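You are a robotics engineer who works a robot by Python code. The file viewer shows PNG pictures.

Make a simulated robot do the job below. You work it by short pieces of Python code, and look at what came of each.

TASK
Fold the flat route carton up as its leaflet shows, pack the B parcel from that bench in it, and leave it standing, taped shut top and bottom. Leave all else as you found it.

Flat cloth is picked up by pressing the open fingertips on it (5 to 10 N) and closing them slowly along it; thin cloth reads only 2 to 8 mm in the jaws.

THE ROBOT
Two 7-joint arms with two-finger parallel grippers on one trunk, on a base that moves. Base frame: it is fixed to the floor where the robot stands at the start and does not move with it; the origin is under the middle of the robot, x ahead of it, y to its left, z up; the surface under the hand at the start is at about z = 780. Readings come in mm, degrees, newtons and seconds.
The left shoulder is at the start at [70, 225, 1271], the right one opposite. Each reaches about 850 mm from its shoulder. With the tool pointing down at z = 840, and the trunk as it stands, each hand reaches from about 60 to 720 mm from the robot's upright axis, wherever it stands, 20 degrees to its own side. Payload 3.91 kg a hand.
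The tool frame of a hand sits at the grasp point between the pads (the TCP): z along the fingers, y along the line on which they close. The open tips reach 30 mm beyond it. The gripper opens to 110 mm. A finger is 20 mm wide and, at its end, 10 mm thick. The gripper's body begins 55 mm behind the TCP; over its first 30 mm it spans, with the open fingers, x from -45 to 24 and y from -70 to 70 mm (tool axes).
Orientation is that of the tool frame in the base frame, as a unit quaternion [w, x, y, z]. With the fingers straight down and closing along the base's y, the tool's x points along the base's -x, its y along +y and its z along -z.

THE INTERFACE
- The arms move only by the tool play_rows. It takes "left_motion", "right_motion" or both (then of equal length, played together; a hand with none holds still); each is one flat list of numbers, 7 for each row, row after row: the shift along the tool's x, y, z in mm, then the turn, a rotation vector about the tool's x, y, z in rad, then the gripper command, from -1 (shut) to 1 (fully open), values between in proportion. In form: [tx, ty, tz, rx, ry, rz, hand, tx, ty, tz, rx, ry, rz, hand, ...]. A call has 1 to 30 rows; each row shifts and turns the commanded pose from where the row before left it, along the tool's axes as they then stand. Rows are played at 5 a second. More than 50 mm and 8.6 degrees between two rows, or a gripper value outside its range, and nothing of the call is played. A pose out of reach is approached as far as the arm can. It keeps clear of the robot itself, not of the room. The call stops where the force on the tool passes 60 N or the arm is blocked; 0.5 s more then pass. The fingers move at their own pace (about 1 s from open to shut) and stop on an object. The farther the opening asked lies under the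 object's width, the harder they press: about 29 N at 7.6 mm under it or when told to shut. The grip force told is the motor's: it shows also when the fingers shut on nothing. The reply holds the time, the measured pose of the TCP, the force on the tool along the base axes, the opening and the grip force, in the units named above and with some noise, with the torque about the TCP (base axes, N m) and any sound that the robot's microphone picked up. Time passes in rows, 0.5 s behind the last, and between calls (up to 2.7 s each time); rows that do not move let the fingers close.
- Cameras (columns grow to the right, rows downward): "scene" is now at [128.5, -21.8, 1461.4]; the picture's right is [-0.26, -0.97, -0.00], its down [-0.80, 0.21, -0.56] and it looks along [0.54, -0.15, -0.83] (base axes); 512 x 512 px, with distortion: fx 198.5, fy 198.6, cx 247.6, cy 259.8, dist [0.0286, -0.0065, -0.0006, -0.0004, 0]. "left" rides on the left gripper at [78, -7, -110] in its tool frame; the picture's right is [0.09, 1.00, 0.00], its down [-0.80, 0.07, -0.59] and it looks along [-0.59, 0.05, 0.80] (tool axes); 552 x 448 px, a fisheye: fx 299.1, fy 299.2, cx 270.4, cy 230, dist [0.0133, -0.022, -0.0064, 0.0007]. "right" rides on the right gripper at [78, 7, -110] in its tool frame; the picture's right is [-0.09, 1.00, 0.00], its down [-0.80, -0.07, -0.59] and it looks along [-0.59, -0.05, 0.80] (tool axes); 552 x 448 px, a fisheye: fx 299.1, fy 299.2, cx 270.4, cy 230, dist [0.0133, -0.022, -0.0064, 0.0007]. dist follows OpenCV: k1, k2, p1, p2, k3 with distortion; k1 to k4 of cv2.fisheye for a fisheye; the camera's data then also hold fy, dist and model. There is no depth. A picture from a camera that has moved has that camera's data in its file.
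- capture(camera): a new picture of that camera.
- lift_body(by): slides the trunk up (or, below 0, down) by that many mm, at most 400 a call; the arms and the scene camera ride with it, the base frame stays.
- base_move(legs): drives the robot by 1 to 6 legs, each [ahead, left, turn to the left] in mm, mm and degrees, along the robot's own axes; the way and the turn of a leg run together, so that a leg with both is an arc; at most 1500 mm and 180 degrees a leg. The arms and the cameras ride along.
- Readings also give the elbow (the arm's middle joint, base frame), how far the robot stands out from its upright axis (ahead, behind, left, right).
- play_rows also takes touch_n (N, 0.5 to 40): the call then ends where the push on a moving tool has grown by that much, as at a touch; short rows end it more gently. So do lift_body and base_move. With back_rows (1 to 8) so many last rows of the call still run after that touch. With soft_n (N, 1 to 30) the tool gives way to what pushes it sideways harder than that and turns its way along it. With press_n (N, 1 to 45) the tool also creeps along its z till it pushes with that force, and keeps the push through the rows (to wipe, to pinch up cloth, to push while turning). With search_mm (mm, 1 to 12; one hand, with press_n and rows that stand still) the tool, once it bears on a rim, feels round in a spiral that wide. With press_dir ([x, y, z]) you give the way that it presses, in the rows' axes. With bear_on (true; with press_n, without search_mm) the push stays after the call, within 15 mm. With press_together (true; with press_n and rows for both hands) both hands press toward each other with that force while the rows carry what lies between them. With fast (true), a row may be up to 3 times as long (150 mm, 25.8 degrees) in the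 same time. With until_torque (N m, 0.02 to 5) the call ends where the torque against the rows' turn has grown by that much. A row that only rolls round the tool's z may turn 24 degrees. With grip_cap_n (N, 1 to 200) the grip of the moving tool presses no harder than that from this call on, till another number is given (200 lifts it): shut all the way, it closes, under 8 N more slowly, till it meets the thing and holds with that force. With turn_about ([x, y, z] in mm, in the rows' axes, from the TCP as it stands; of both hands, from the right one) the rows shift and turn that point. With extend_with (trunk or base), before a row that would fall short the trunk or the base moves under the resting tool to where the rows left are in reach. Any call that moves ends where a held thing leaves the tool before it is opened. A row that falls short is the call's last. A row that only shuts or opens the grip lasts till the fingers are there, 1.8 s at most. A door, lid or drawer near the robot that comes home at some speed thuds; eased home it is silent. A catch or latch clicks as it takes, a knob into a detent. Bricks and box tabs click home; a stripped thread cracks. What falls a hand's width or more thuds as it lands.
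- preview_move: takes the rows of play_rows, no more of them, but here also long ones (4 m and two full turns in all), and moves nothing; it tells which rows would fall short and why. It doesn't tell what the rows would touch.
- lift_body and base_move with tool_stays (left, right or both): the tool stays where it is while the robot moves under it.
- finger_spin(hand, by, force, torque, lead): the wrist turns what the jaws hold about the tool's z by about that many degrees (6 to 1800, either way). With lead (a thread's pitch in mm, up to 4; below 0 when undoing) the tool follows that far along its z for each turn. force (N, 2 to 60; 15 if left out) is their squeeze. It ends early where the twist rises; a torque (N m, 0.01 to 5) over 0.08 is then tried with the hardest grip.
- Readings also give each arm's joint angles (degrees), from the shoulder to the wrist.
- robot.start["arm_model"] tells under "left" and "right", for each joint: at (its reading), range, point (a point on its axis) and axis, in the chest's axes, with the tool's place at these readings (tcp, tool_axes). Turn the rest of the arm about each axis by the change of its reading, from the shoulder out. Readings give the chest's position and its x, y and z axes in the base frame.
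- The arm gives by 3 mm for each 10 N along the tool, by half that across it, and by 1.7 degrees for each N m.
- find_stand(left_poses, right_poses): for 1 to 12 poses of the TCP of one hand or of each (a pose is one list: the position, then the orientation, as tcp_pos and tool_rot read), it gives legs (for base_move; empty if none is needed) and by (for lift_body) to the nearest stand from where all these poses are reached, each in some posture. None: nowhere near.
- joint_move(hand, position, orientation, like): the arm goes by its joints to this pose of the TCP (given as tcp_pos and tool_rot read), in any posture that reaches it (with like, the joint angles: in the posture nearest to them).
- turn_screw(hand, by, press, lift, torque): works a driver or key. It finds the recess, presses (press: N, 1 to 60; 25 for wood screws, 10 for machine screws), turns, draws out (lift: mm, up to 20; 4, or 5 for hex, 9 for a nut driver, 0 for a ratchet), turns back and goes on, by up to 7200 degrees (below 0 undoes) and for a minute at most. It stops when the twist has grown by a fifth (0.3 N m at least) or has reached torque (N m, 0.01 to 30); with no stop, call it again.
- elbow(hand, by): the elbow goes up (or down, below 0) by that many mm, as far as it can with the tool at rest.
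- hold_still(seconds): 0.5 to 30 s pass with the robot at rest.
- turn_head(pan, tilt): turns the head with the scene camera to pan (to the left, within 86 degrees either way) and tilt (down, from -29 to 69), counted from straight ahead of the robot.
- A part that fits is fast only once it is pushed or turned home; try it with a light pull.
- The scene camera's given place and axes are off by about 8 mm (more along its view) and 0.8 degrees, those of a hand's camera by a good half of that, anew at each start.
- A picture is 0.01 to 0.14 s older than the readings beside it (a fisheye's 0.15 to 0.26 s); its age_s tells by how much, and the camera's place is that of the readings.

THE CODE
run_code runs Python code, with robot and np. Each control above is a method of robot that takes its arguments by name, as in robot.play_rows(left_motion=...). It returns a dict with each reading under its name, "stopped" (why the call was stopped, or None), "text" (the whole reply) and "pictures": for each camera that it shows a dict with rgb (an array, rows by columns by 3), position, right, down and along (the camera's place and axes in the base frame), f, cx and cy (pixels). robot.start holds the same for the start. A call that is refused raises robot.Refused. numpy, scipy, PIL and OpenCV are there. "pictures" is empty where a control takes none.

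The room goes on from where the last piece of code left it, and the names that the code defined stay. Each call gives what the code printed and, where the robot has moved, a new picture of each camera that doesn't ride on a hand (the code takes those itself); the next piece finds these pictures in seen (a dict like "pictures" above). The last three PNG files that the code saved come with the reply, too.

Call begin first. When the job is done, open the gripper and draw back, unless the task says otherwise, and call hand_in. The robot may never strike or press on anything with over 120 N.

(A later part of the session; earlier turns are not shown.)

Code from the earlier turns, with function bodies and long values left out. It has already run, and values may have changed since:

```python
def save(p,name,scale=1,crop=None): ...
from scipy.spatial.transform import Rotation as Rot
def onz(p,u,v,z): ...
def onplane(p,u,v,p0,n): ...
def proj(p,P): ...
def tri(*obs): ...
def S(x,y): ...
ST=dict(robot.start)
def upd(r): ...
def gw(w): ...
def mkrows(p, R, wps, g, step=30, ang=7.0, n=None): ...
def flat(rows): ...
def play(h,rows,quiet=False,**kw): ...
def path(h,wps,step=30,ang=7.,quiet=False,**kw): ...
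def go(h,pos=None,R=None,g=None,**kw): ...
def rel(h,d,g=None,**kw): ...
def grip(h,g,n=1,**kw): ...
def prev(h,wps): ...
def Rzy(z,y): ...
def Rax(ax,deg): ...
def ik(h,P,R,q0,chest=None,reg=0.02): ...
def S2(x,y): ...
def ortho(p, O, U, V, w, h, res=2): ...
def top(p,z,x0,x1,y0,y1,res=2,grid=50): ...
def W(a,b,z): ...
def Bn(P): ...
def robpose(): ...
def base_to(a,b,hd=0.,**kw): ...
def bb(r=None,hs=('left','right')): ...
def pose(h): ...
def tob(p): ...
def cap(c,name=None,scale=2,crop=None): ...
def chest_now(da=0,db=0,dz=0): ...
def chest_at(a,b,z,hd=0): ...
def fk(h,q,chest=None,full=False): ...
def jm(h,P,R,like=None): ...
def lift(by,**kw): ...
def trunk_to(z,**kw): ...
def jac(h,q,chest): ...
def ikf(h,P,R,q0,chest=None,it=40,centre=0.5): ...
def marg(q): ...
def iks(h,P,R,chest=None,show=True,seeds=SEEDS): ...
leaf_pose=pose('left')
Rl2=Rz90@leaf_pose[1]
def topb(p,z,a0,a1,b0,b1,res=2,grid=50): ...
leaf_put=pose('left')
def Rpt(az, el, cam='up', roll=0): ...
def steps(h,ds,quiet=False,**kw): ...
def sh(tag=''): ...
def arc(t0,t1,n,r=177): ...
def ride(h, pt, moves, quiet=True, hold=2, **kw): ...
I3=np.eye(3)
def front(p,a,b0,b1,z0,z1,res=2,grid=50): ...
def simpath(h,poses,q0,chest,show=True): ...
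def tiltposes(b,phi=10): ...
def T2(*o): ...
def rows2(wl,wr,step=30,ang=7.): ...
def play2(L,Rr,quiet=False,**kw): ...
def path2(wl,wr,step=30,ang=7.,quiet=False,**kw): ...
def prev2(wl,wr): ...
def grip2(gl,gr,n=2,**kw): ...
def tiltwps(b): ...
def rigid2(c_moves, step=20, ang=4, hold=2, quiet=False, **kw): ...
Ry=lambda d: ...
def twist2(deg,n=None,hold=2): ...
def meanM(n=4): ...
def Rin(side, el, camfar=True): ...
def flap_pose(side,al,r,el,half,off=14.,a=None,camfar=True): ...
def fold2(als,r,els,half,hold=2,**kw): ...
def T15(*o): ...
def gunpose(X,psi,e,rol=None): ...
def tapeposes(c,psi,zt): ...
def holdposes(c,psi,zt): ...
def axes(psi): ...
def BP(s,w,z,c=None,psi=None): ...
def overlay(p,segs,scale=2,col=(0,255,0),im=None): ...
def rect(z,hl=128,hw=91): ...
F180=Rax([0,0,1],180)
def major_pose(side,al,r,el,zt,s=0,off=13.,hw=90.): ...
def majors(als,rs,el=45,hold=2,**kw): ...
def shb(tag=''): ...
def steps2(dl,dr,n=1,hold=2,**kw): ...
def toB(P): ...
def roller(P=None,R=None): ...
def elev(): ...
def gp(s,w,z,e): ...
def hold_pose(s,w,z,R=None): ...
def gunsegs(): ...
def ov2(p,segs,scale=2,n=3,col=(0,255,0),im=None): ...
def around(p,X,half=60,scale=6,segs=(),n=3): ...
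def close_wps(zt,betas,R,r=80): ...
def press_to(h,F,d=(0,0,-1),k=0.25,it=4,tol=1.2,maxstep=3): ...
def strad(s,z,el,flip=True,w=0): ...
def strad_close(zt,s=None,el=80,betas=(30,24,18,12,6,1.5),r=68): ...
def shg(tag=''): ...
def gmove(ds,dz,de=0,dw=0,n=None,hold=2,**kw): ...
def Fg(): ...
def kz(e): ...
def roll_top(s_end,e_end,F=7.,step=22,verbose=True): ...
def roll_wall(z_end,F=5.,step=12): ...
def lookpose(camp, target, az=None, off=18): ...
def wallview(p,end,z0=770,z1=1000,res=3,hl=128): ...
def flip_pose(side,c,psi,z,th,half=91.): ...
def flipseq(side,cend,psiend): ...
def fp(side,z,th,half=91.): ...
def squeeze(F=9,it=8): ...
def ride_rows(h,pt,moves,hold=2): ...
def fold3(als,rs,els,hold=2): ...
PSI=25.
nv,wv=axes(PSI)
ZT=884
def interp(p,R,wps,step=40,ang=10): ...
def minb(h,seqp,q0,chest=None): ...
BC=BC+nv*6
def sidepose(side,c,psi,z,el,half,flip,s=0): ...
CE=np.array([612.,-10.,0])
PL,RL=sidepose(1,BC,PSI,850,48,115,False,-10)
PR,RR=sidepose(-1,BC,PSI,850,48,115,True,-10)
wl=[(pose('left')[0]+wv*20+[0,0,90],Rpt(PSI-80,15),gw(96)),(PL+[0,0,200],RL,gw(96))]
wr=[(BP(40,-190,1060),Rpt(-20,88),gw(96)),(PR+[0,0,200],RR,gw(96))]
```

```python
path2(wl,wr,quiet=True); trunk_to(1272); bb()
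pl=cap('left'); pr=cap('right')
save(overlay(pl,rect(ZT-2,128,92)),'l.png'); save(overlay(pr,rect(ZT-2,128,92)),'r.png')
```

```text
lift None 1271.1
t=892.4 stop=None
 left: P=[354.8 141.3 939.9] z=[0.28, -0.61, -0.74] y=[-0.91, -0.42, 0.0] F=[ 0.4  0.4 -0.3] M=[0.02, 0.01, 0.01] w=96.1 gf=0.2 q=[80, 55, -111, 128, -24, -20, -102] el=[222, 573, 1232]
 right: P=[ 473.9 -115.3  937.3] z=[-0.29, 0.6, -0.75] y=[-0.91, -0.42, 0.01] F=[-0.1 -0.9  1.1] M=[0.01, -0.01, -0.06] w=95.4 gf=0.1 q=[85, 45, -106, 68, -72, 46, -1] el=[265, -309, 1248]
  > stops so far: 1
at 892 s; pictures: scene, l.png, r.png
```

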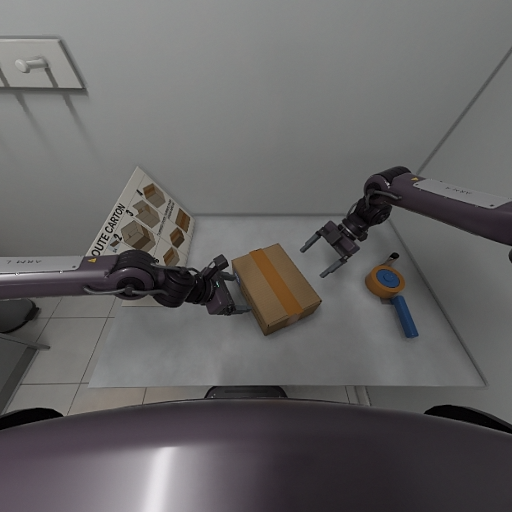

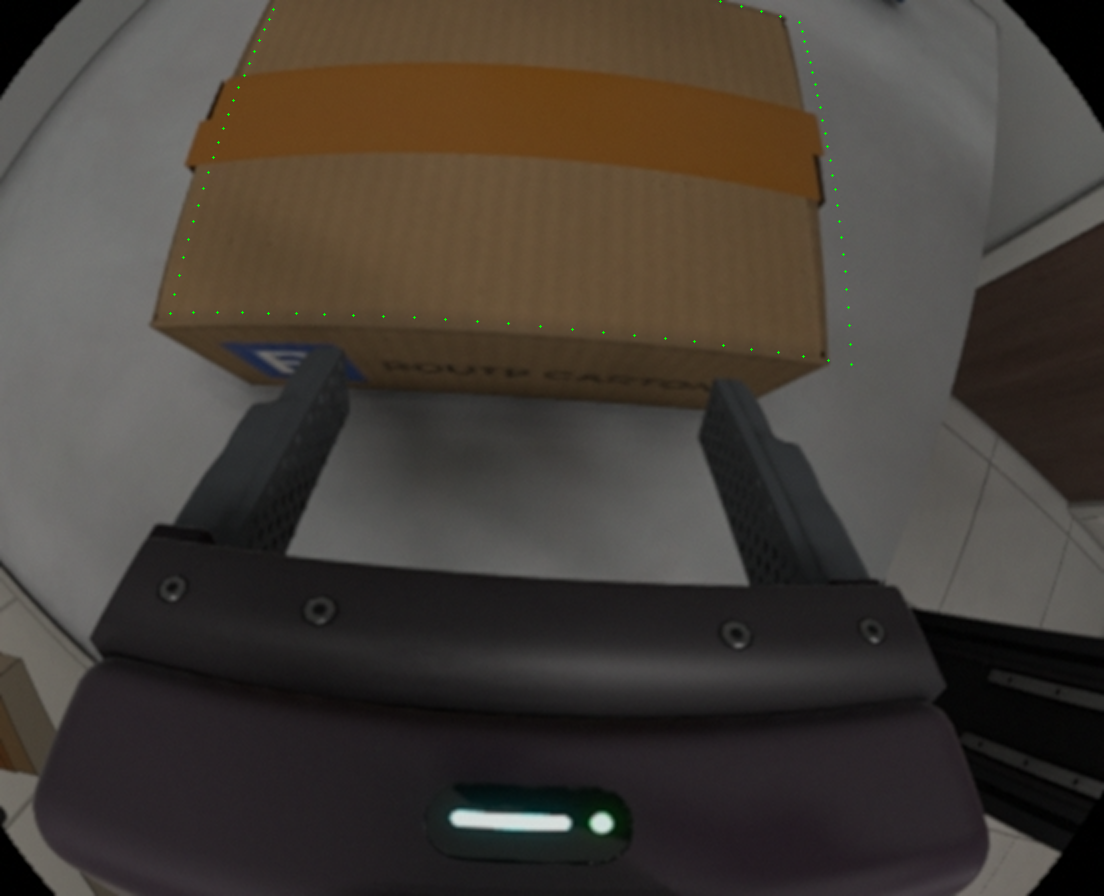

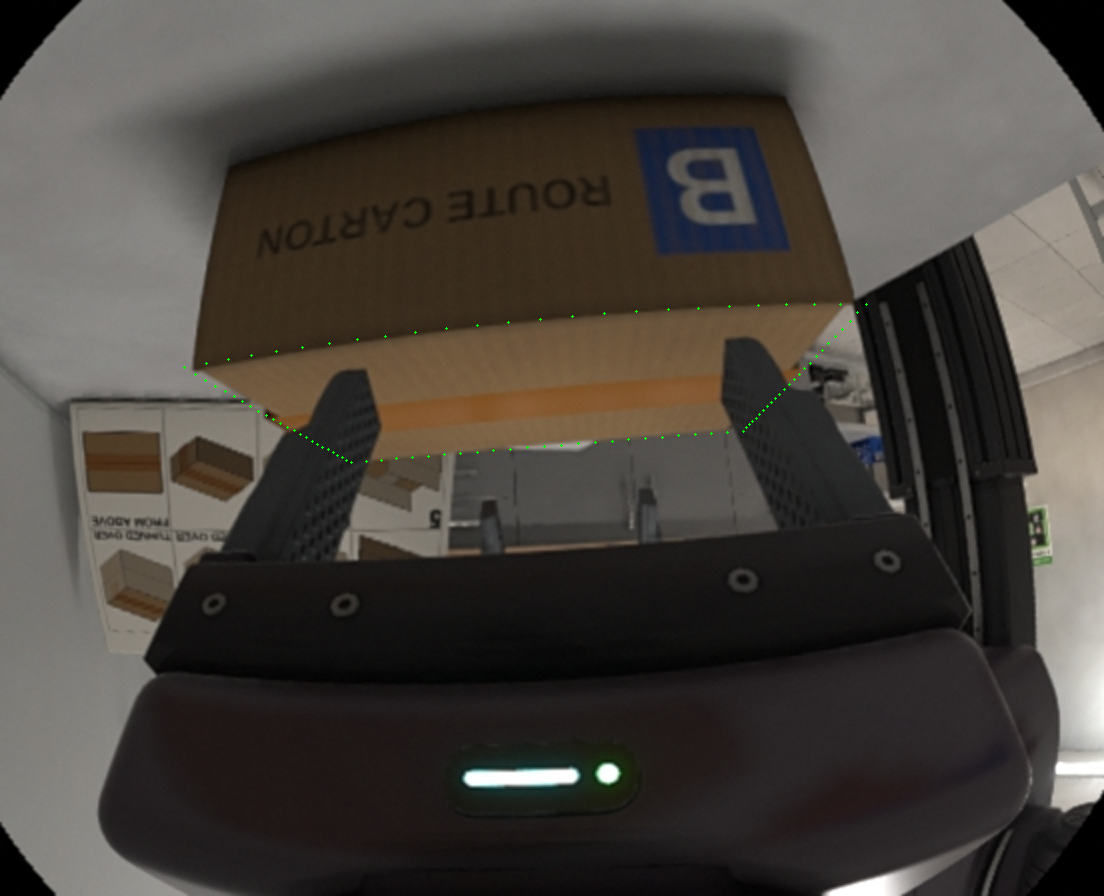

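```python
def sqw(F=8,it=12,u=None):
    for i in range(it):
        r=upd(robot.hold_still(seconds=0.5)); u=pose('right')[0]-pose('left')[0]; u[2]=0; u/=np.linalg.norm(u)
        fl,fr=-Bn(r['left_mean force'])@u,Bn(r['right_mean force'])@u; f=(fl+fr)/2
        print(round(fl,1),round(fr,1),end=' | ')
        if abs(f-F)<1.2: break
        d=np.clip((F-f)*0.25,-1.8,1.8); steps2(u*d,-u*d,hold=0)
    shb(f'{fl:.1f} {fr:.1f}')
path2([sidepose(1,BC,PSI,850,48,112,False,-8)],[sidepose(-1,BC,PSI,850,48,112,True,-8)],step=12,quiet=True,touch_n=6); shb('down')
path2([sidepose(1,BC,PSI,850,48,97,False,-8)],[sidepose(-1,BC,PSI,850,48,97,True,-8)],step=4,quiet=True,touch_n=4); shb('near')
sqw(9)
```

```text
down L [ -7.7 140.8 864.9] F[-0.6 -0.   0.6] M[0.01, 0.05, 0.01] w96.1 | R [  -6.8 -139.2  866.6] F[-0.2  0.1 -0.6] M[0.02, 0.01, 0.01] w95.4 |  []
near L [ -9.  122.4 865.8] F[-0.4 -0.1 -0.2] M[0.02, 0.0, 0.02] w96.1 | R [  -7.8 -125.6  865.3] F[ 0.2 -0.4  0.2] M[0.01, 0.02, 0.02] w95.4 |  []
-0.1 0.1 | 1.8 0.1 | 1.6 1.1 | 4.5 3.6 | 6.2 5.9 | 8.7 8.4 | 8.7 8.4 L [ -8.4 120.8 863.3] F[ 0.4  9.1 -0.8] M[0.16, 0.02, 0.04] w96.1 | R [  -6.7 -122.2  865.7] F[-0.  -9.3 -0.2] M[-0.17, 0.0, 0.06] w95.4 |  []
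at 903 s; pictures: scene
```

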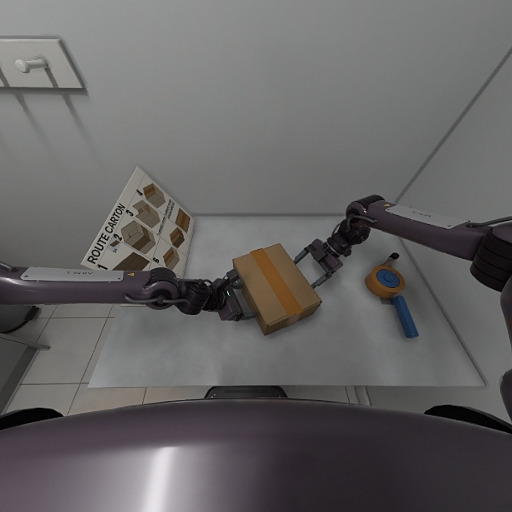

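```python
sqw(11)
rigid2([([0,0,12],I3)],step=4,quiet=True); shb('lifted'); print(Bn(ST['left_mean force']),Bn(ST['right_mean force']))
pr=cap('right','r.png',2)
```

```text
8.8 8.4 | 9.4 8.3 | 10.6 10.2 | 10.6 10.2 L [ -8.6 120.7 863.2] F[ 0.9 11.  -0.7] M[0.2, 0.02, 0.04] w96.1 | R [  -6.5 -122.1  865.9] F[  0.2 -10.4   0.1] M[-0.13, 0.0, 0.09] w95.4 |  []
lifted L [ -8.4 121.2 875.8] F[-0.3 11.2 -0.1] M[0.2, 0.03, 0.04] w96.1 | R [  -7.5 -121.6  878. ] F[-1.1 -9.6 -0.6] M[-0.14, 0.02, 0.11] w95.4 |  []
[-4.1  9.4 -0.1] [ 4.8 -9.2 -0.2]
at 906 s; pictures: scene, r.png
```

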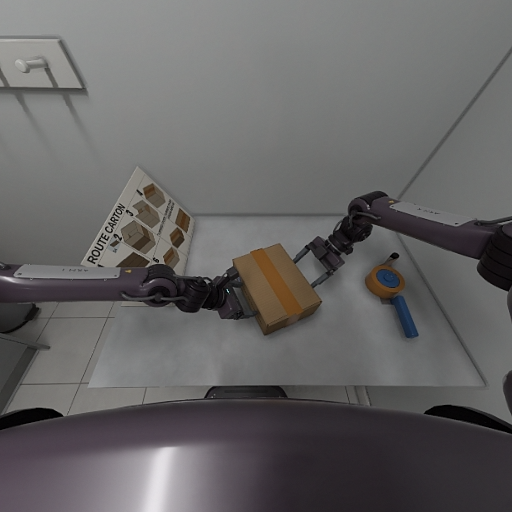

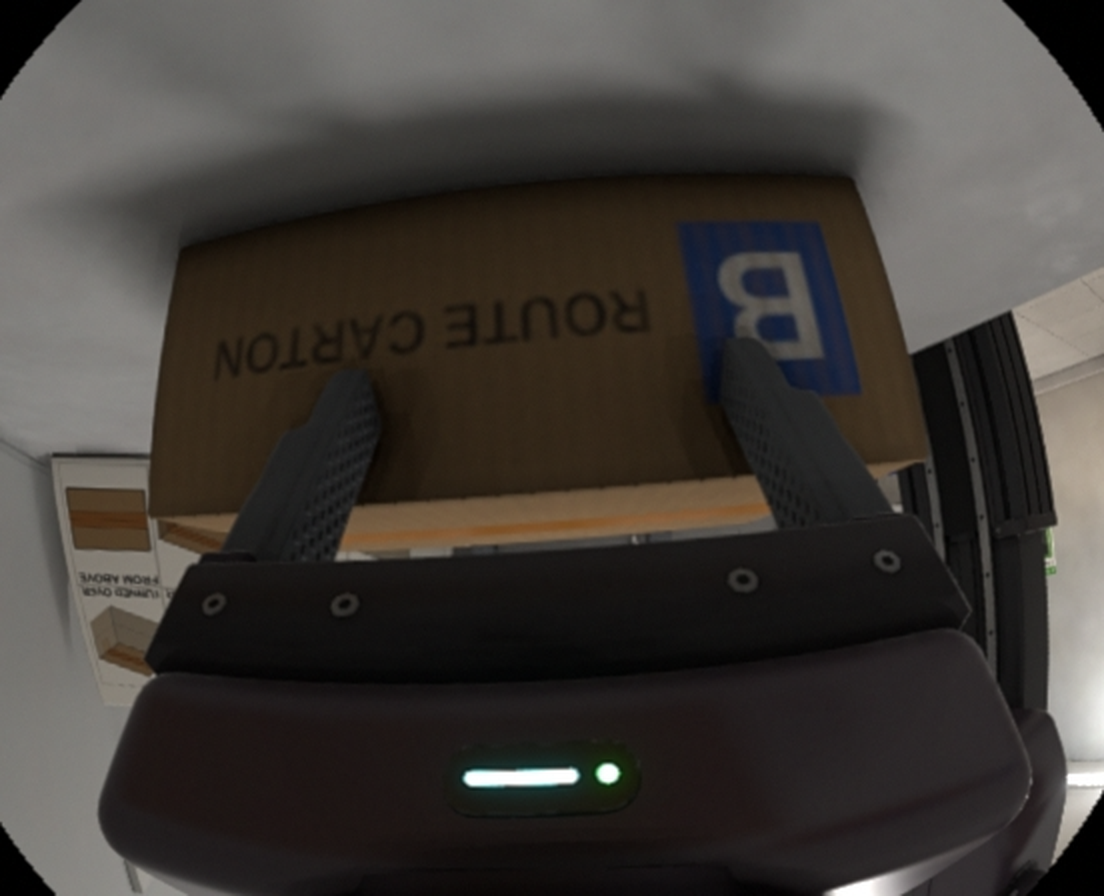

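```python
r=upd(robot.hold_still(seconds=2)); print(Bn(r['left_mean force']),Bn(r['right_mean force']))
pr=cap('right'); pl=cap('left')
im=overlay(pr,[rect(780,128,93)[1],rect(882,128,93)[1]],col=(0,255,0)); im=overlay(pr,[rect(792,128,93)[1],rect(894,128,93)[1]],col=(255,0,0),im=im); save(im,'r.png')
im=overlay(pl,[rect(780,128,93)[3],rect(882,128,93)[3]],col=(0,255,0)); im=overlay(pl,[rect(792,128,93)[3],rect(894,128,93)[3]],col=(255,0,0),im=im); save(im,'l.png')
```

```text
[-4.3  9.6 -0.1] [ 4.  -8.8 -0.1]
at 908 s; pictures: scene, r.png, l.png
```

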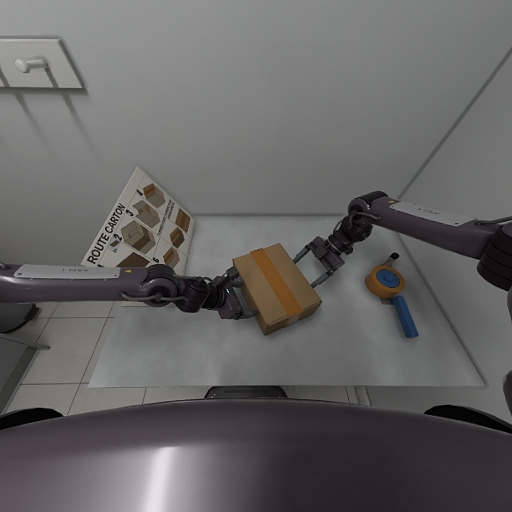

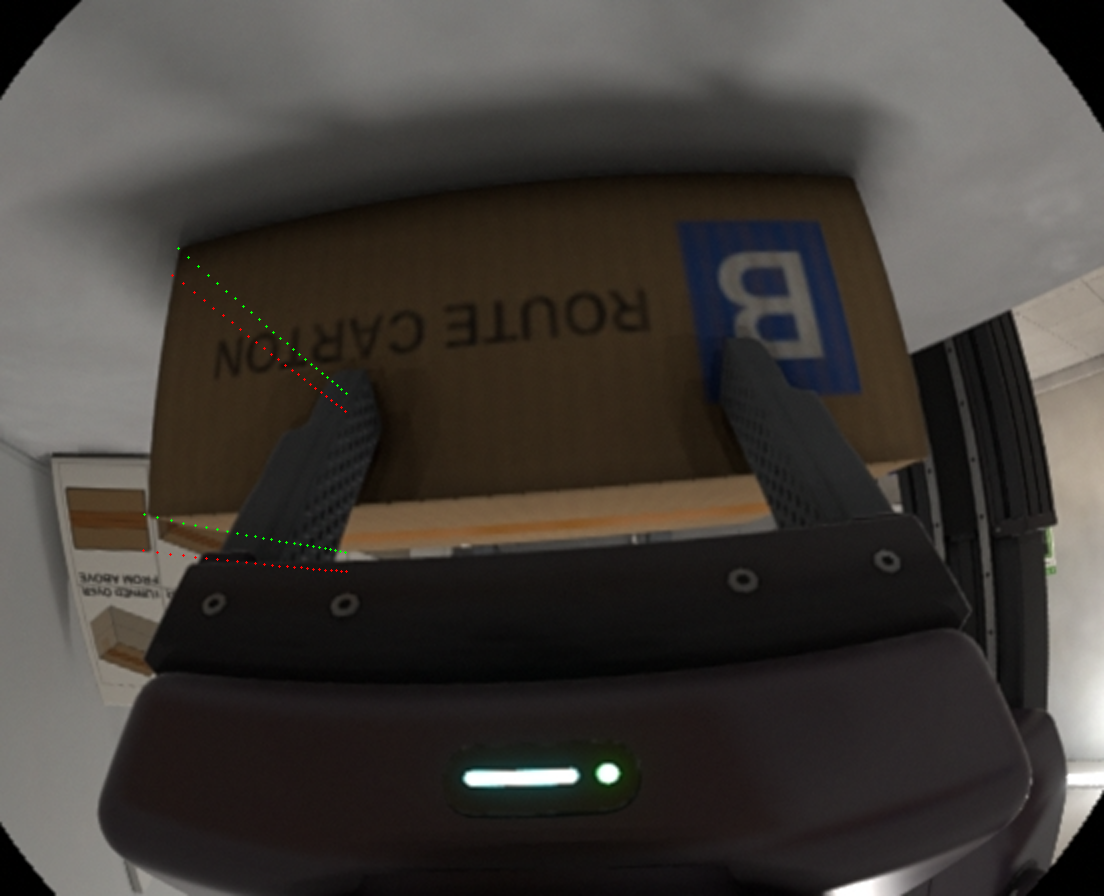

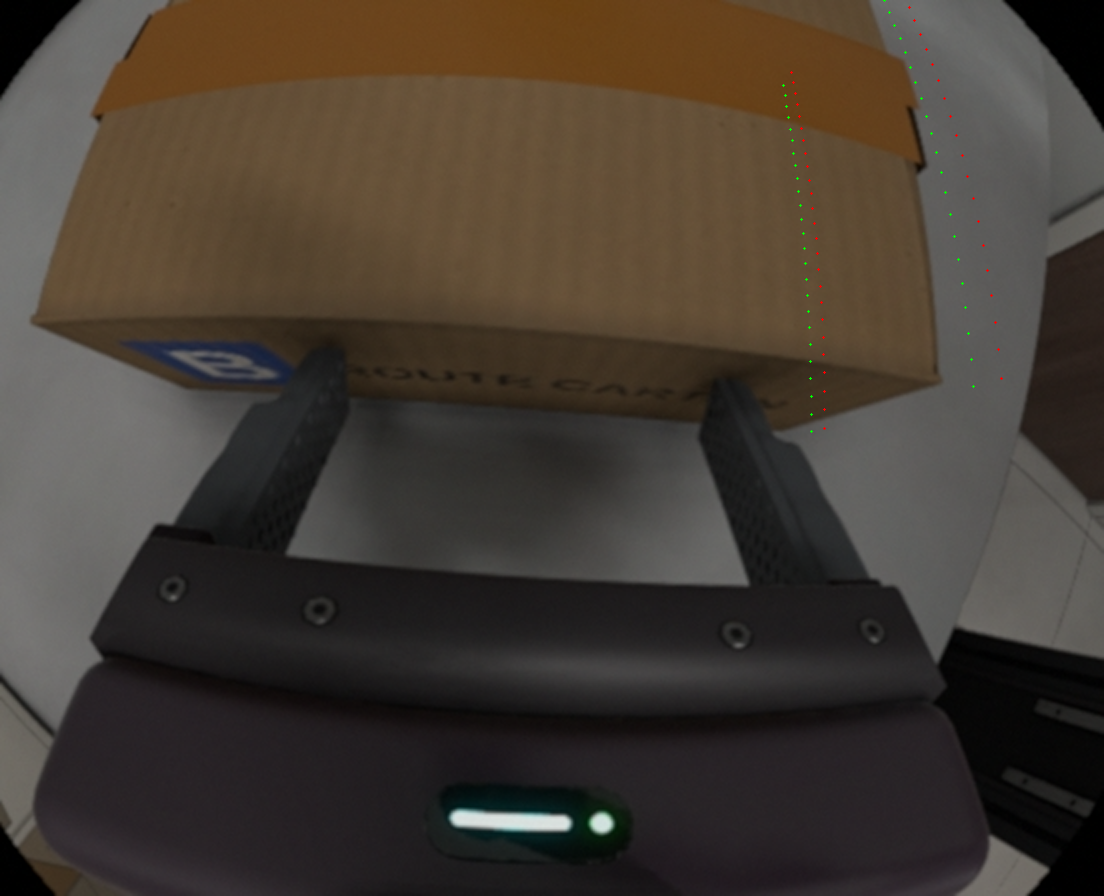

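```python
rigid2([([0,0,-8],I3)],step=4,quiet=True); shb('down'); print(Bn(ST['left_mean force']),Bn(ST['right_mean force']))
rigid2([([10,-12,0],Rax([0,0,1],-12)),([30,-24,0],Rax([0,0,1],-25))],step=6,ang=2,quiet=True)
PSI=0.; BC=np.array([*((pose('left')[0]+pose('right')[0])/2+[8,0,0])[:2],0]); nv,wv=axes(PSI); shb('turned'); print(BC)
pr=cap('right'); pl=cap('left')
save(overlay(pr,rect(882,128,93)),'r.png'); save(overlay(pl,rect(882,128,93)),'l.png')
```

```text
down L [ -9.8 119.2 867.6] F[-0.6 10.8  0.7] M[0.13, -0.01, 0.01] w96.1 | R [  -8.4 -120.7  870. ] F[  0.1 -10.6  -0.3] M[-0.15, -0.01, 0.1] w95.4 |  []
[-4.3 10.1  0. ] [ 4.6 -9.5  0.1]
turned L [ -6.4 120.9 868.2] F[-0.3  8.8 -0.5] M[0.16, 0.02, -0.07] w96.1 | R [  -9.6 -120.9  868.3] F[-0.1 -9.8  0.4] M[-0.14, -0.02, 0.17] w95.4 |  []
[454.8 -11.4   0. ]
at 913 s; pictures: scene, r.png, l.png
```

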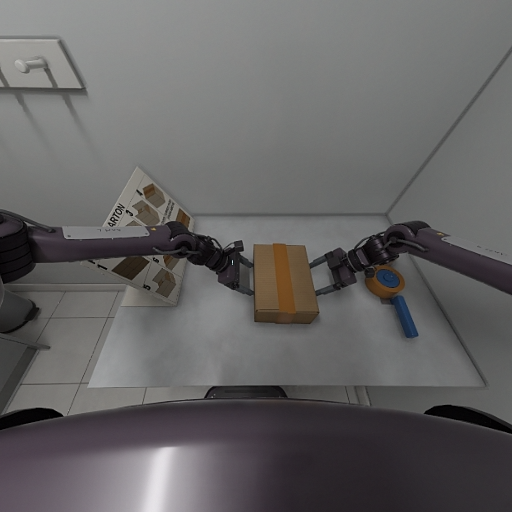

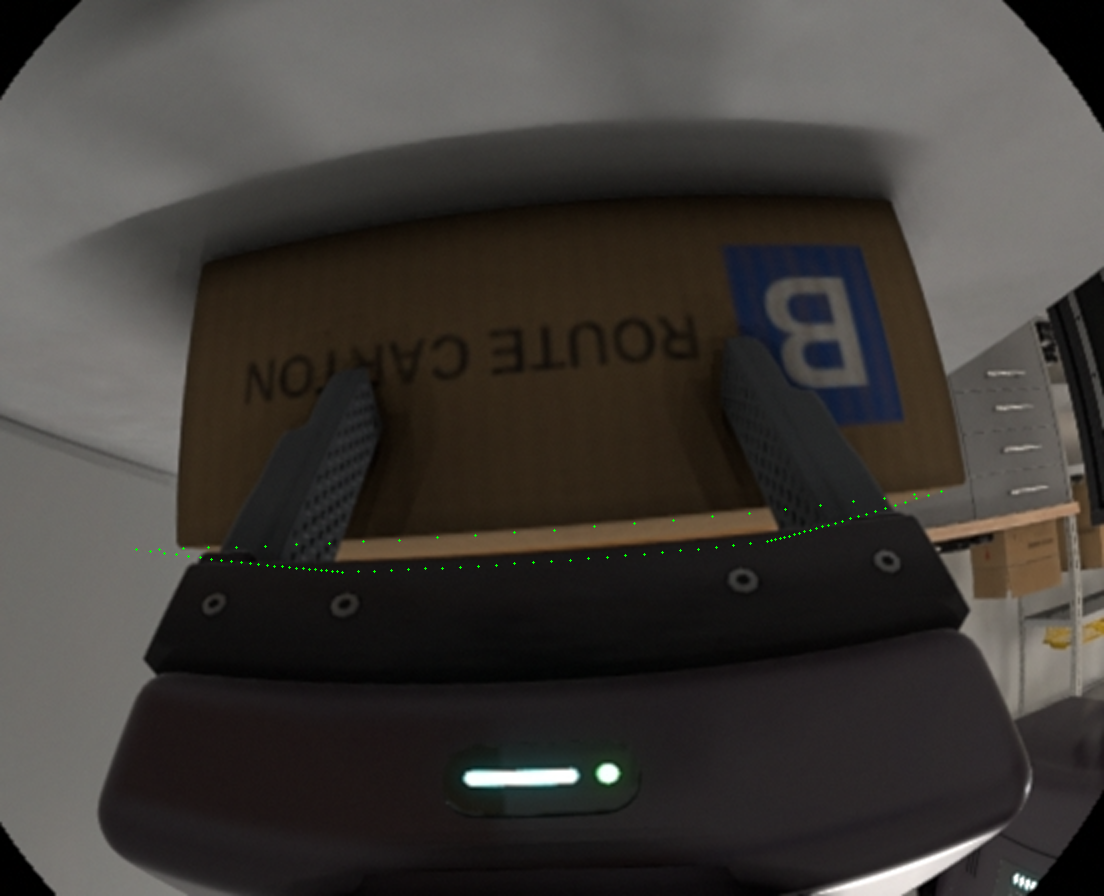

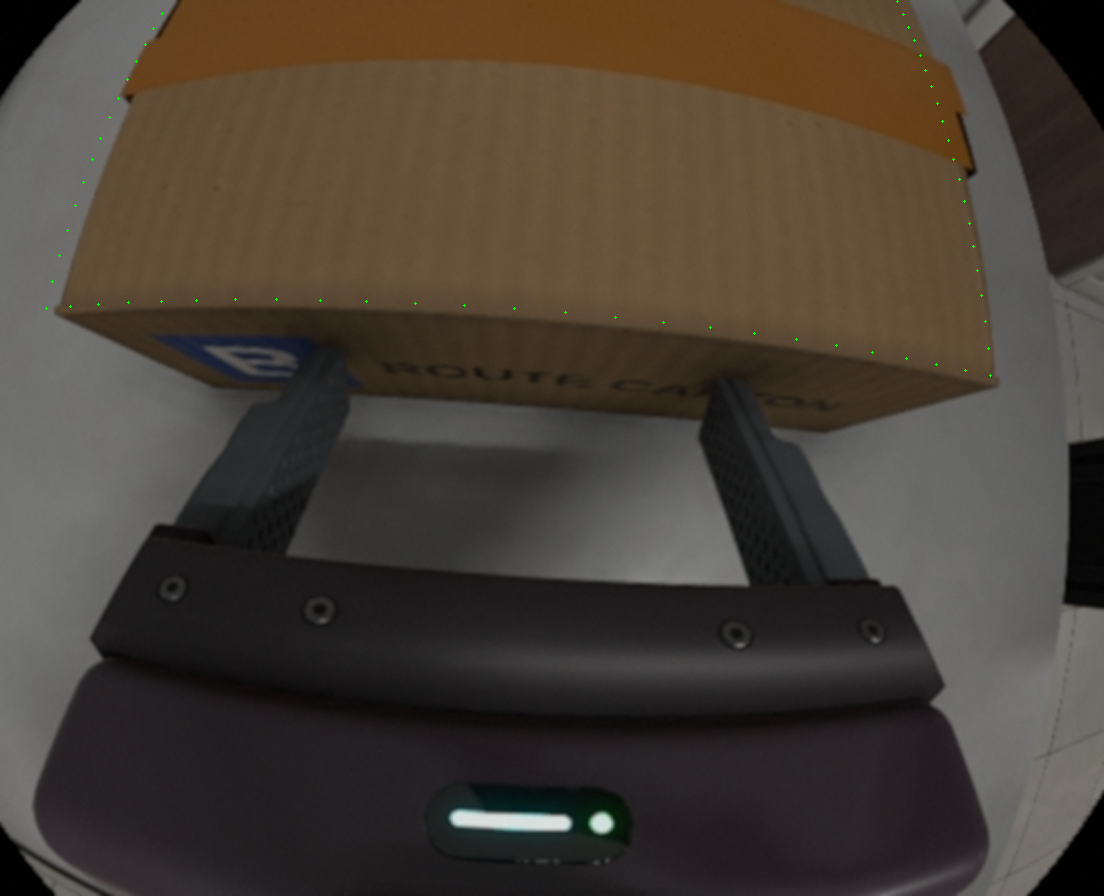

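```python
BC=np.array([443.,-10.5,0])
steps2(wv*18,-wv*18,3); shb('open')
steps2(wv*10+[0,0,110],[0,0,110],5); shb('up')
Rp=Rpt(0,62)
def pushpose(a_tip,z=822): return np.array([a_tip,BC[1],z])-Rp@np.array([10,0,30.]),Rp
wr=[((380,-130,1010),Rpt(-45,85),1),(pushpose(275,950)[0],Rp,1),pushpose(270,830)+(1,)]
r=prev('right',wr+[pushpose(490)]); simpath('right',interp(*pose('right'),wr+[pushpose(490)],step=80,ang=20),ST['right_joint angles'],None);
```

```text
open L [  4.2 134.2 869. ] F[-0.   0.2  0.1] M[0.04, -0.03, 0.03] w96.1 | R [   2.5 -136.1  869.5] F[-0.2  1.2  0. ] M[0.02, 0.01, -0.03] w95.4 |  []
up L [  5.6 144.2 978.4] F[-0.2  0.3  0. ] M[-0.02, -0.02, -0.02] w96.1 | R [   1.2 -134.7  978.7] F[ 1.1 -0.2 -0.1] M[-0.01, -0.0, 0.01] w95.4 |  []
right hand would fall short: row 2, 3 (row 2: joint 4, 5 at its end (1 is at the shoulder); short by 67.0 mm and 19.0 degrees; another posture of the arm reaches the last pose; with extend_with the robot looks for a place from which the rows are in reach)
   m 17 e 0.0 [ 88  68 -97 100 -67  25  23] [ 173 -383 1265]
   m 14 e 0.0 [ 102   65 -109  107  -70   18   21] [ 185 -376 1295]
   m 12 e 0.0 [ 113   60 -119  115  -72   11   20] [ 199 -364 1327]
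   m 11 e 0.0 [ 120   53 -126  123  -73    4   20] [ 215 -343 1359]
   m 8 e 0.0 [ 119   49 -125  136  -71   -9   23] [ 231 -329 1362]
   m 0 e 16.9 [ 117   36 -126  144  -69  -22   30] [ 274 -274 1375]
   m 0 e 59.1 [ 117    6 -128  144  -70  -33   50] [ 316 -128 1396]
   m 2 e 0.0 [ 101    4 -136  142  -72  -47   47] [ 340 -119 1317]
   m 10 e 0.0 [  81   19 -132  131  -74  -62   27] [ 325 -196 1211]
   m 19 e 0.0 [  77   37 -121  125  -56  -57  -11] [ 285 -279 1207]
   m 30 e 0.0 [  74   40 -112  114  -52  -50  -27] [ 273 -291 1199]
   m 34 e 0.0 [  72   38 -105  101  -50  -43  -37] [ 278 -280 1191]
at 916 s; pictures: scene
```

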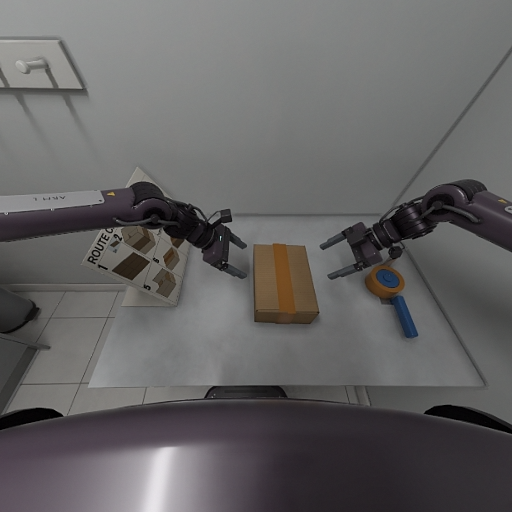

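```python
trunk_to(1390); bb()
Rp=Rpt(0,68)
wr=[((380,-110,1040),Rpt(-45,85),1),(pushpose(285,930)[0],Rp,1),pushpose(280,830)+(1,)]
r=prev('right',wr+[pushpose(490)]); simpath('right',interp(*pose('right'),wr+[pushpose(490)],step=80,ang=20),ST['right_joint angles'],None);
```

```text
lift None 1388.7
t=918.0 stop=None
 left: P=[ 449.3  133.1 1095.2] z=[0.0, -0.67, -0.74] y=[-1.0, 0.0, -0.01] F=[ 0.3 -0.7 -0.1] M=[0.0, 0.0, 0.02] w=96.1 gf=0.0 q=[91, 43, -109, 103, -35, 17, -117] el=[271, 529, 1386]
 right: P=[ 445.8 -144.6 1095.5] z=[-0.0, 0.67, -0.74] y=[-1.0, 0.0, 0.01] F=[0.3 0.6 0.1] M=[0.01, 0.02, -0.01] w=95.4 gf=0.2 q=[75, 70, -86, 94, -62, 32, 29] el=[160, -388, 1360]
  > stops so far: 1
every row is in reach
   m 20 e 0.0 [ 86  67 -98  99 -64  24  23] [ 180 -381 1375]
   m 19 e 0.0 [  94   63 -107  105  -65   14   20] [ 198 -372 1392]
   m 18 e 0.0 [  98   57 -115  111  -66    3   19] [ 220 -356 1406]
   m 16 e 0.0 [ 101   49 -121  117  -68   -8   20] [ 251 -329 1418]
   m 18 e 0.0 [  94   46 -121  124  -66  -23   15] [ 265 -317 1395]
   m 16 e 0.0 [  85   40 -121  128  -65  -40    9] [ 281 -295 1356]
   m 16 e 0.0 [  71   36 -119  128  -64  -58   -3] [ 279 -276 1298]
   m 23 e 0.0 [  59   42 -117  121  -42  -63  -31] [ 241 -300 1260]
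   m 29 e 0.0 [  52   42 -118  113  -20  -62  -51] [ 221 -301 1235]
   m 39 e 0.0 [  47   42 -103  105  -29  -56  -55] [ 212 -300 1224]
   m 49 e 0.0 [ 47  38 -94  94 -35 -49 -59] [ 223 -283 1217]
   m 46 e 0.0 [ 49  32 -89  80 -38 -42 -64] [ 242 -255 1213]
at 918 s; pictures: scene
```

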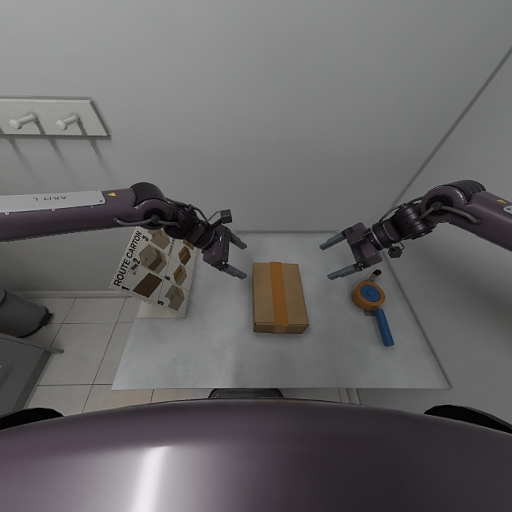

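```python
rel('left',[0,60,20],quiet=True)
path('right',wr[:2],quiet=True); bb(hs=('right',))
path('right',wr[2:],step=12,quiet=True,touch_n=5); bb(hs=('right',))
pr=cap('right','r.png',2); ps=cap('scene','s.png',5,(220,240,360,380))
```

```text
t=923.5 stop=None
 right: P=[263.4 -10.3 953. ] z=[0.37, -0.0, -0.93] y=[-0.0, -1.0, 0.0] F=[ 0.2 -0.4 -0.1] M=[-0.01, -0.01, 0.01] w=109.7 gf=0.0 q=[73, 35, -121, 127, -62, -58, -3] el=[282, -271, 1306]
  > stops so far: 1
t=927.9 stop=None
 right: P=[260.2 -12.  853.8] z=[0.37, 0.0, -0.93] y=[0.0, -1.0, 0.0] F=[-0.7 -0.2 -0.7] M=[0.02, -0.03, 0.0] w=109.7 gf=0.0 q=[66, 32, -133, 112, -28, -59, -29] el=[273, -257, 1269]
  > stops so far: 1
at 928 s; pictures: scene, r.png, s.png
```

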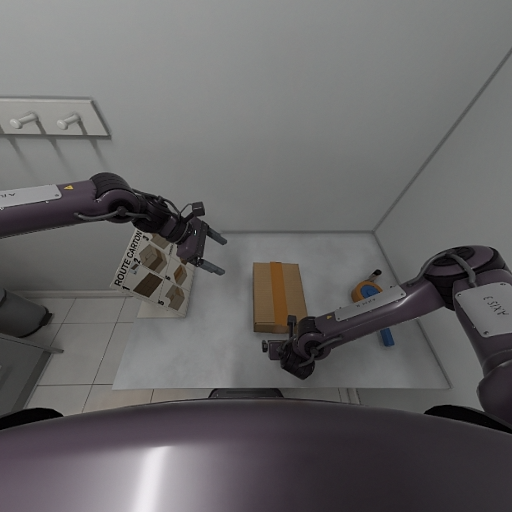

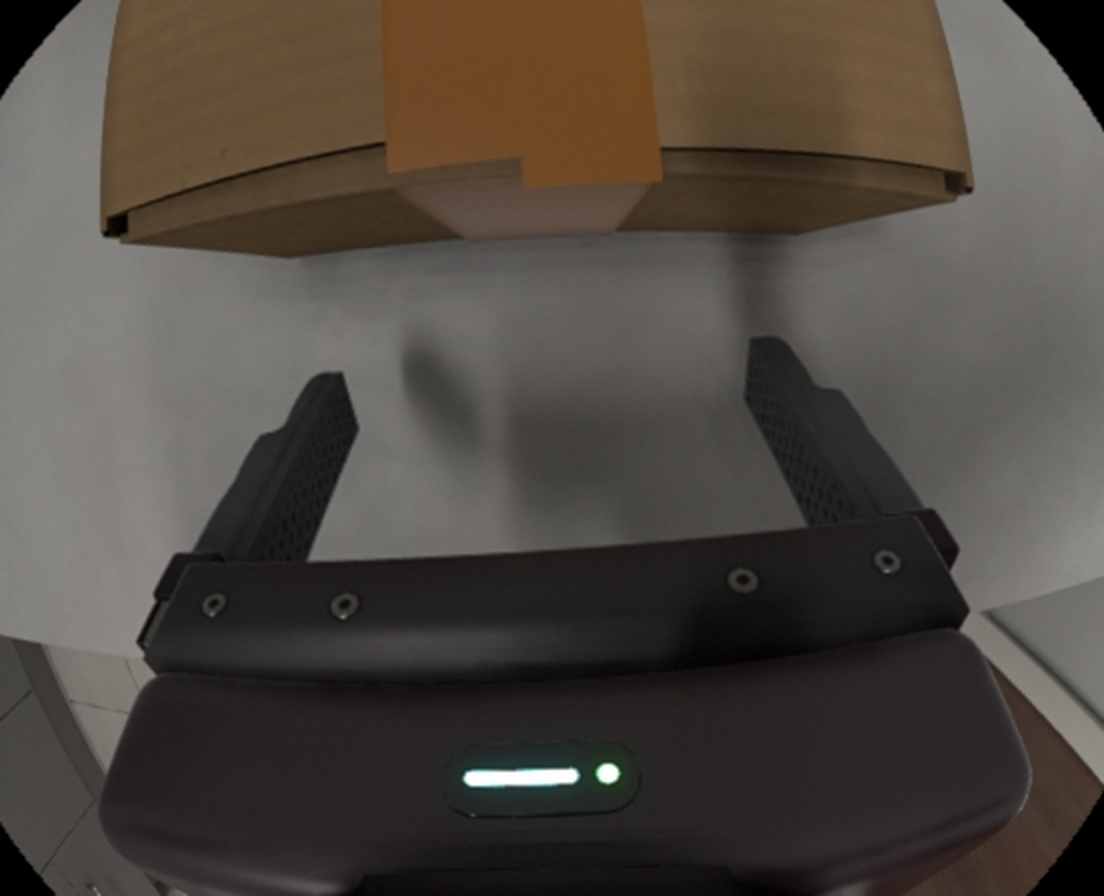

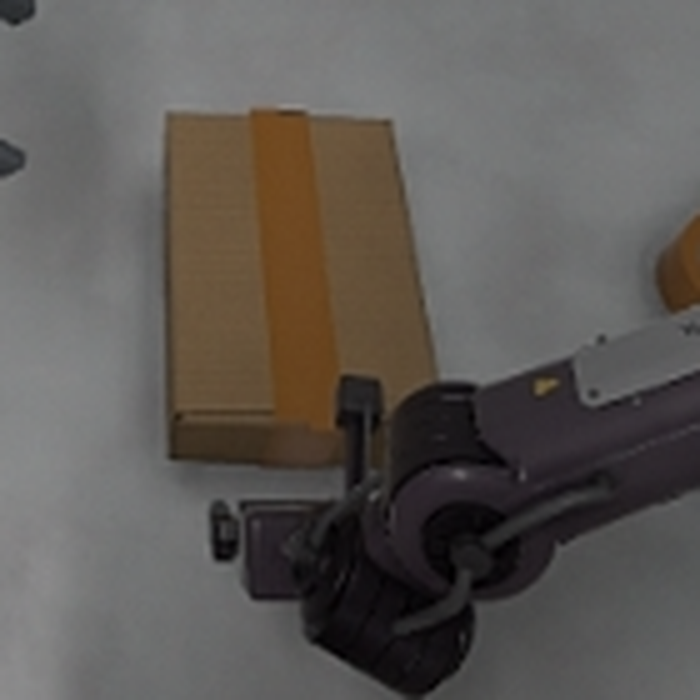

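```python
go('right',*pushpose(350,825),step=5,quiet=True,touch_n=12); bb(hs=('right',))
if not ST['stopped']:
    go('right',*pushpose(490,825),step=6,quiet=True,touch_n=12); bb(hs=('right',))
go('right',*pushpose(455,835),step=10,quiet=True); bb(hs=('right',))
ps=cap('scene'); save(top(ps,882,300,840,-300,300,res=1.5),'t.png')
```

```text
t=931.2 stop=None
 right: P=[330.4  -8.7 849.2] z=[0.38, 0.0, -0.93] y=[0.01, -1.0, 0.0] F=[-0.3  0.6 -0.4] M=[-0.0, 0.02, -0.01] w=109.7 gf=0.1 q=[65, 33, -125, 104, -31, -50, -35] el=[273, -264, 1272]
  > stops so far: 1
t=937.1 stop=None
 right: P=[467.8 -11.8 850.1] z=[0.37, -0.0, -0.93] y=[-0.0, -1.0, 0.0] F=[-1.5 -0.3  0.4] M=[-0.03, 0.05, 0.01] w=109.7 gf=0.1 q=[69, 26, -119, 82, -36, -32, -39] el=[297, -232, 1281]
  > stops so far: 1
t=938.2 stop=None
 right: P=[438.1 -10.  859. ] z=[0.38, -0.0, -0.93] y=[-0.0, -1.0, 0.0] F=[0.4 0.1 0.9] M=[0.01, 0.0, 0.0] w=109.7 gf=0.1 q=[70, 29, -119, 90, -37, -37, -37] el=[289, -245, 1283]
  > stops so far: 1
at 938 s; pictures: scene, t.png
```

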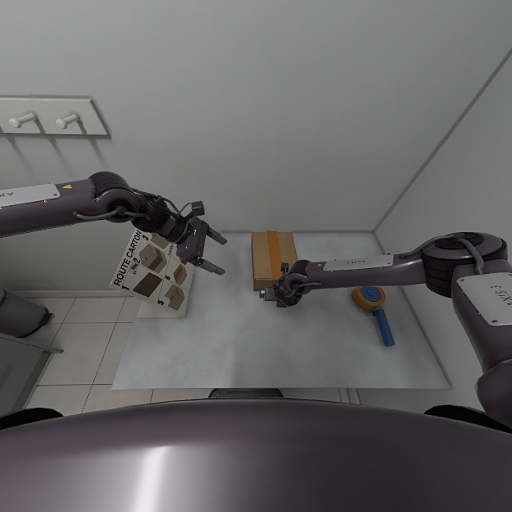

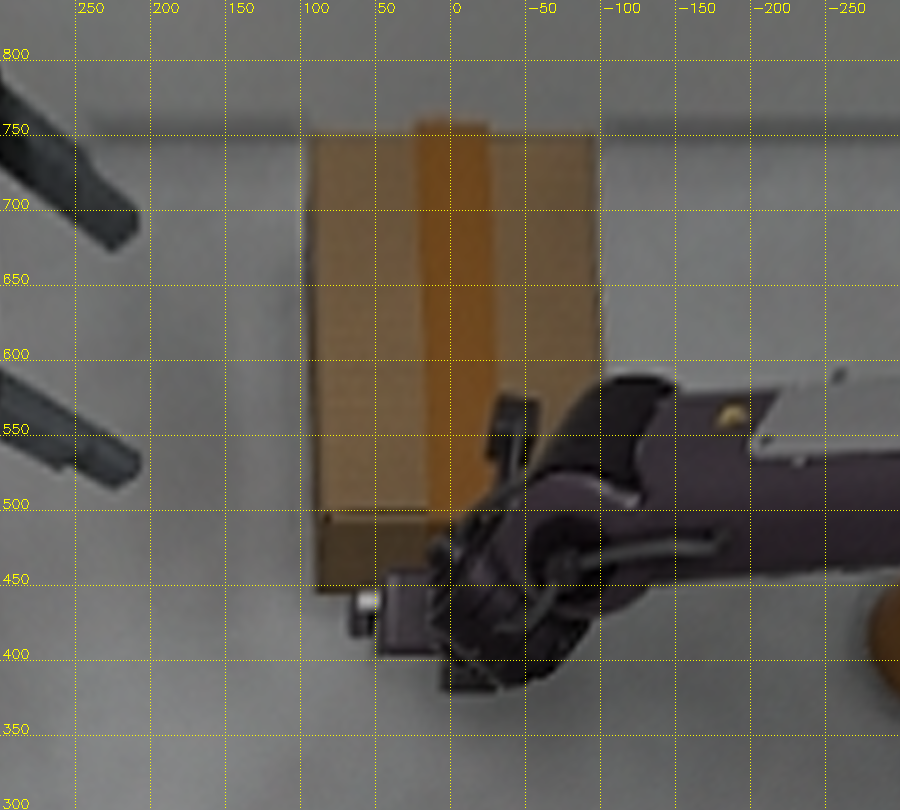

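```python
BC=np.array([618.,-8,0]); PSI=0.5
wr=[((400,-30,900),Rpt(10,55)),((405,-50,875),Rpt(22,35))]
r=prev('right',wr); simpath('right',interp(*pose('right'),wr,step=80,ang=20),ST['right_joint angles'],None)
if 'every row is in reach' in r['text']:
    path('right',wr,quiet=True); bb(hs=('right',))
    pr=cap('right','r.png',2); save(wallview(pr,-1,770,900,res=4),'w.png')
```

```text
every row is in reach
   m 30 e 0.0 [  62   48 -117  109   -6  -50  -75] [ 227 -323 1280]
   m 34 e 0.0 [  49   52 -113  105   22  -40 -104] [ 187 -337 1251]
   m 39 e 0.0 [  37   52 -108   98   35  -25 -118] [ 158 -338 1227]
t=940.1 stop=None
 right: P=[403.8 -51.4 875.1] z=[0.76, 0.32, -0.57] y=[0.38, -0.92, -0.0] F=[ 0.2  0.2 -0.3] M=[0.02, -0.04, -0.02] w=109.7 gf=0.1 q=[59, 44, -140, 96, 46, -32, -103] el=[228, -312, 1259]
  > stops so far: 1
at 940 s; pictures: scene, r.png, w.png
```

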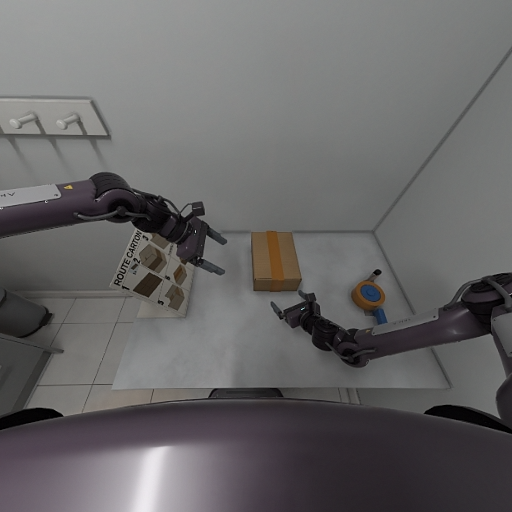

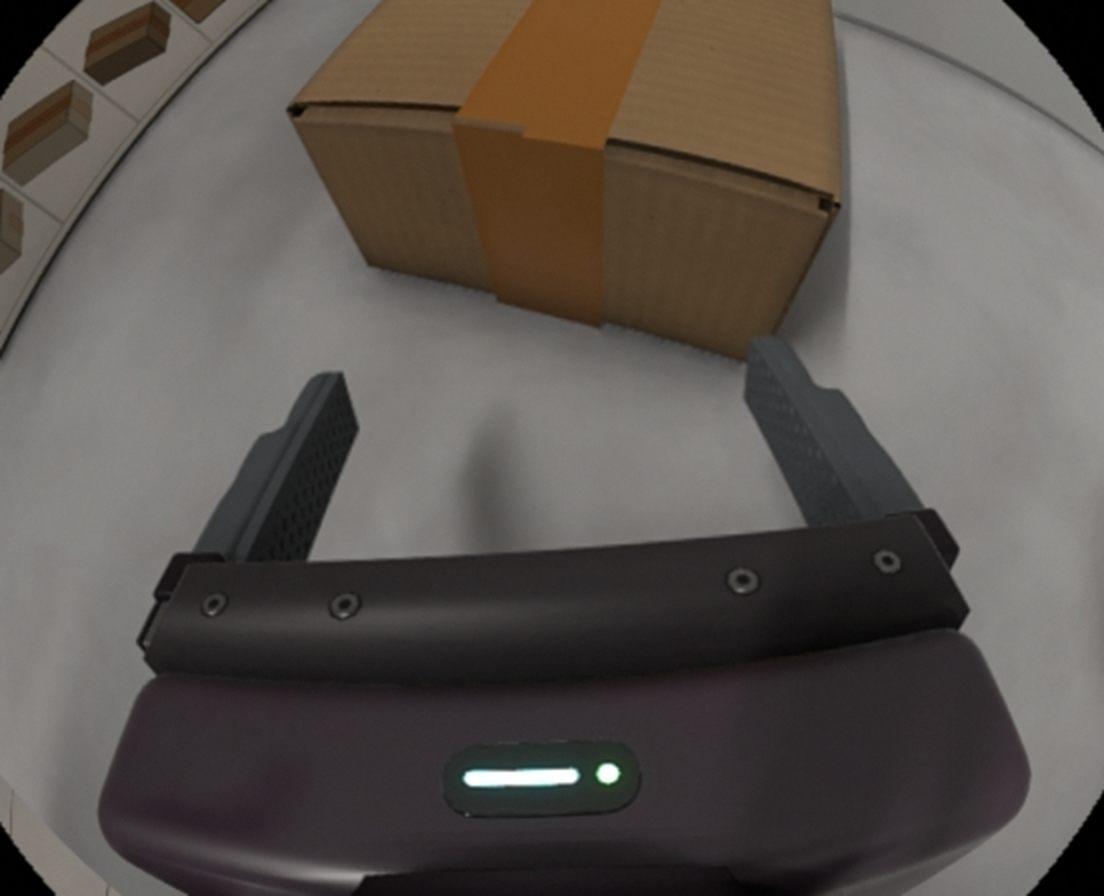

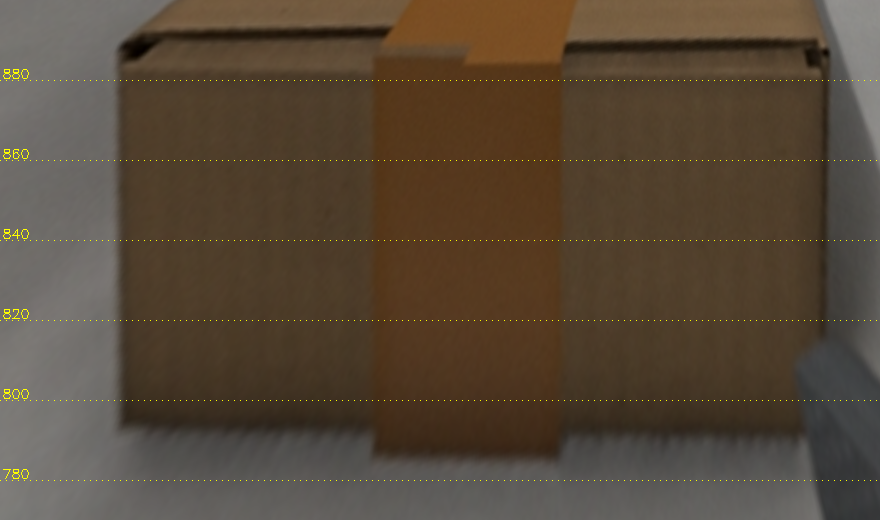

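```python
wr=[((370,-90,960),Rpt(15,55)),((190,-270,1030),Rpt(0,80))]
r=prev('right',wr)
if 'every row is in reach' in r['text']: path('right',wr,quiet=True)
bb()
Pl0,Rl0=leaf_pose; Pp,Rp2=leaf_put
print(np.round(Rot.from_matrix(Rp2@Rl0.T).as_rotvec(degrees=True),1), np.round(Rl2-Rp2,2))
Rz45=Rax([0,0,1],45)
H=120
q0=[83,46,-106,76,-38,16,-51]
ch=chest_at(-23,290,1390)
print('carry at b=290'); o=simpath('left',interp(Pp-Rp2[:,2]*90,Rp2,[(Pp,Rp2),(Pp+[0,0,H],Rp2),((480,450,1024+H),Rp2),((430,340,1024+H),Rz45@Rl0),((391,230,1024+H),Rl0)],step=60,ang=15),q0,ch)
for b in (114,90,60):
    print('put at base b',b); simpath('left',[((391,25,1024+H),Rl0),(Pl0,Rl0),(Pl0-Rl0[:,2]*90,Rl0)],o[-1][2],chest_at(-30,b,1390))
```

```text
every row is in reach
t=943.7 stop=None
 left: P=[ 448.1  194.8 1114.9] z=[0.0, -0.67, -0.74] y=[-1.0, 0.0, -0.01] F=[ 0.2  0.  -0.1] M=[0.01, 0.01, -0.01] w=96.1 gf=0.0 q=[94, 52, -110, 105, -39, 23, -121] el=[238, 563, 1404]
 right: P=[ 189.4 -268.2 1031. ] z=[0.18, -0.0, -0.98] y=[-0.0, -1.0, -0.0] F=[ 0.5  0.8 -0.9] M=[-0.01, -0.0, 0.0] w=109.7 gf=0.0 q=[74, 120, -109, 141, -51, -22, -79] el=[-91, -382, 1420]
  > stops so far: 1
[-0.1  0.  89.7] [[-0.  0.  0.]
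 [ 0. -0.  0.]
 [-0. -0. -0.]]
carry at b=290
   m 40 e 0.0 [  85   52 -103   81  -44   17  -52] [ 250  739 1369]
   m 43 e 0.0 [  80   46 -101   75  -41   15  -53] [ 268  718 1346]
   m 37 e 0.0 [  86   49 -100   80  -47   16  -51] [ 261  729 1372]
   m 31 e 0.0 [  94   50 -100   83  -53   18  -47] [ 256  734 1401]
   m 32 e 0.0 [  94   57 -100   99  -52   12  -41] [ 228  758 1399]
   m 32 e 0.0 [ 93  63 -99 112 -51   6 -36] [ 204  774 1395]
   m 32 e 0.0 [  94   57 -100  110  -52   13  -45] [ 227  758 1400]
   m 31 e 0.0 [  96   50 -103  107  -53   20  -54] [ 255  734 1409]
   m 31 e 0.0 [  99   41 -106  103  -53   27  -62] [ 284  701 1423]
   m 31 e 0.0 [ 102   31 -110   98  -53   35  -71] [ 311  654 1440]
   m 31 e 0.0 [ 105   19 -114   91  -53   43  -81] [ 330  598 1457]
   m 29 e 0.0 [ 107    6 -118   83  -53   52  -91] [ 338  532 1472]
put at base b 114
   m 24 e 0.0 [ 107    1 -118   77  -51   54  -90] [ 332  327 1469]
   m 19 e 0.0 [  91   -4 -122   66  -51   46  -98] [ 340  304 1387]
   m 20 e 0.0 [ 101   -3 -125   65  -53   57 -100] [ 337  310 1438]
put at base b 90
   m 28 e 0.0 [ 107    5 -119   81  -52   53  -91] [ 331  324 1472]
   m 23 e 0.0 [  92    0 -122   70  -52   45  -99] [ 342  302 1390]
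   m 23 e 0.0 [ 102    1 -124   68  -55   56 -102] [ 338  307 1441]
put at base b 60
   m 27 e 0.0 [ 108    9 -120   85  -53   53  -93] [ 328  318 1476]
   m 25 e 0.0 [  92    5 -122   74  -53   44 -102] [ 342  297 1393]
   m 22 e 0.0 [ 102    6 -125   72  -56   55 -105] [ 337  301 1444]
at 944 s; pictures: scene
```

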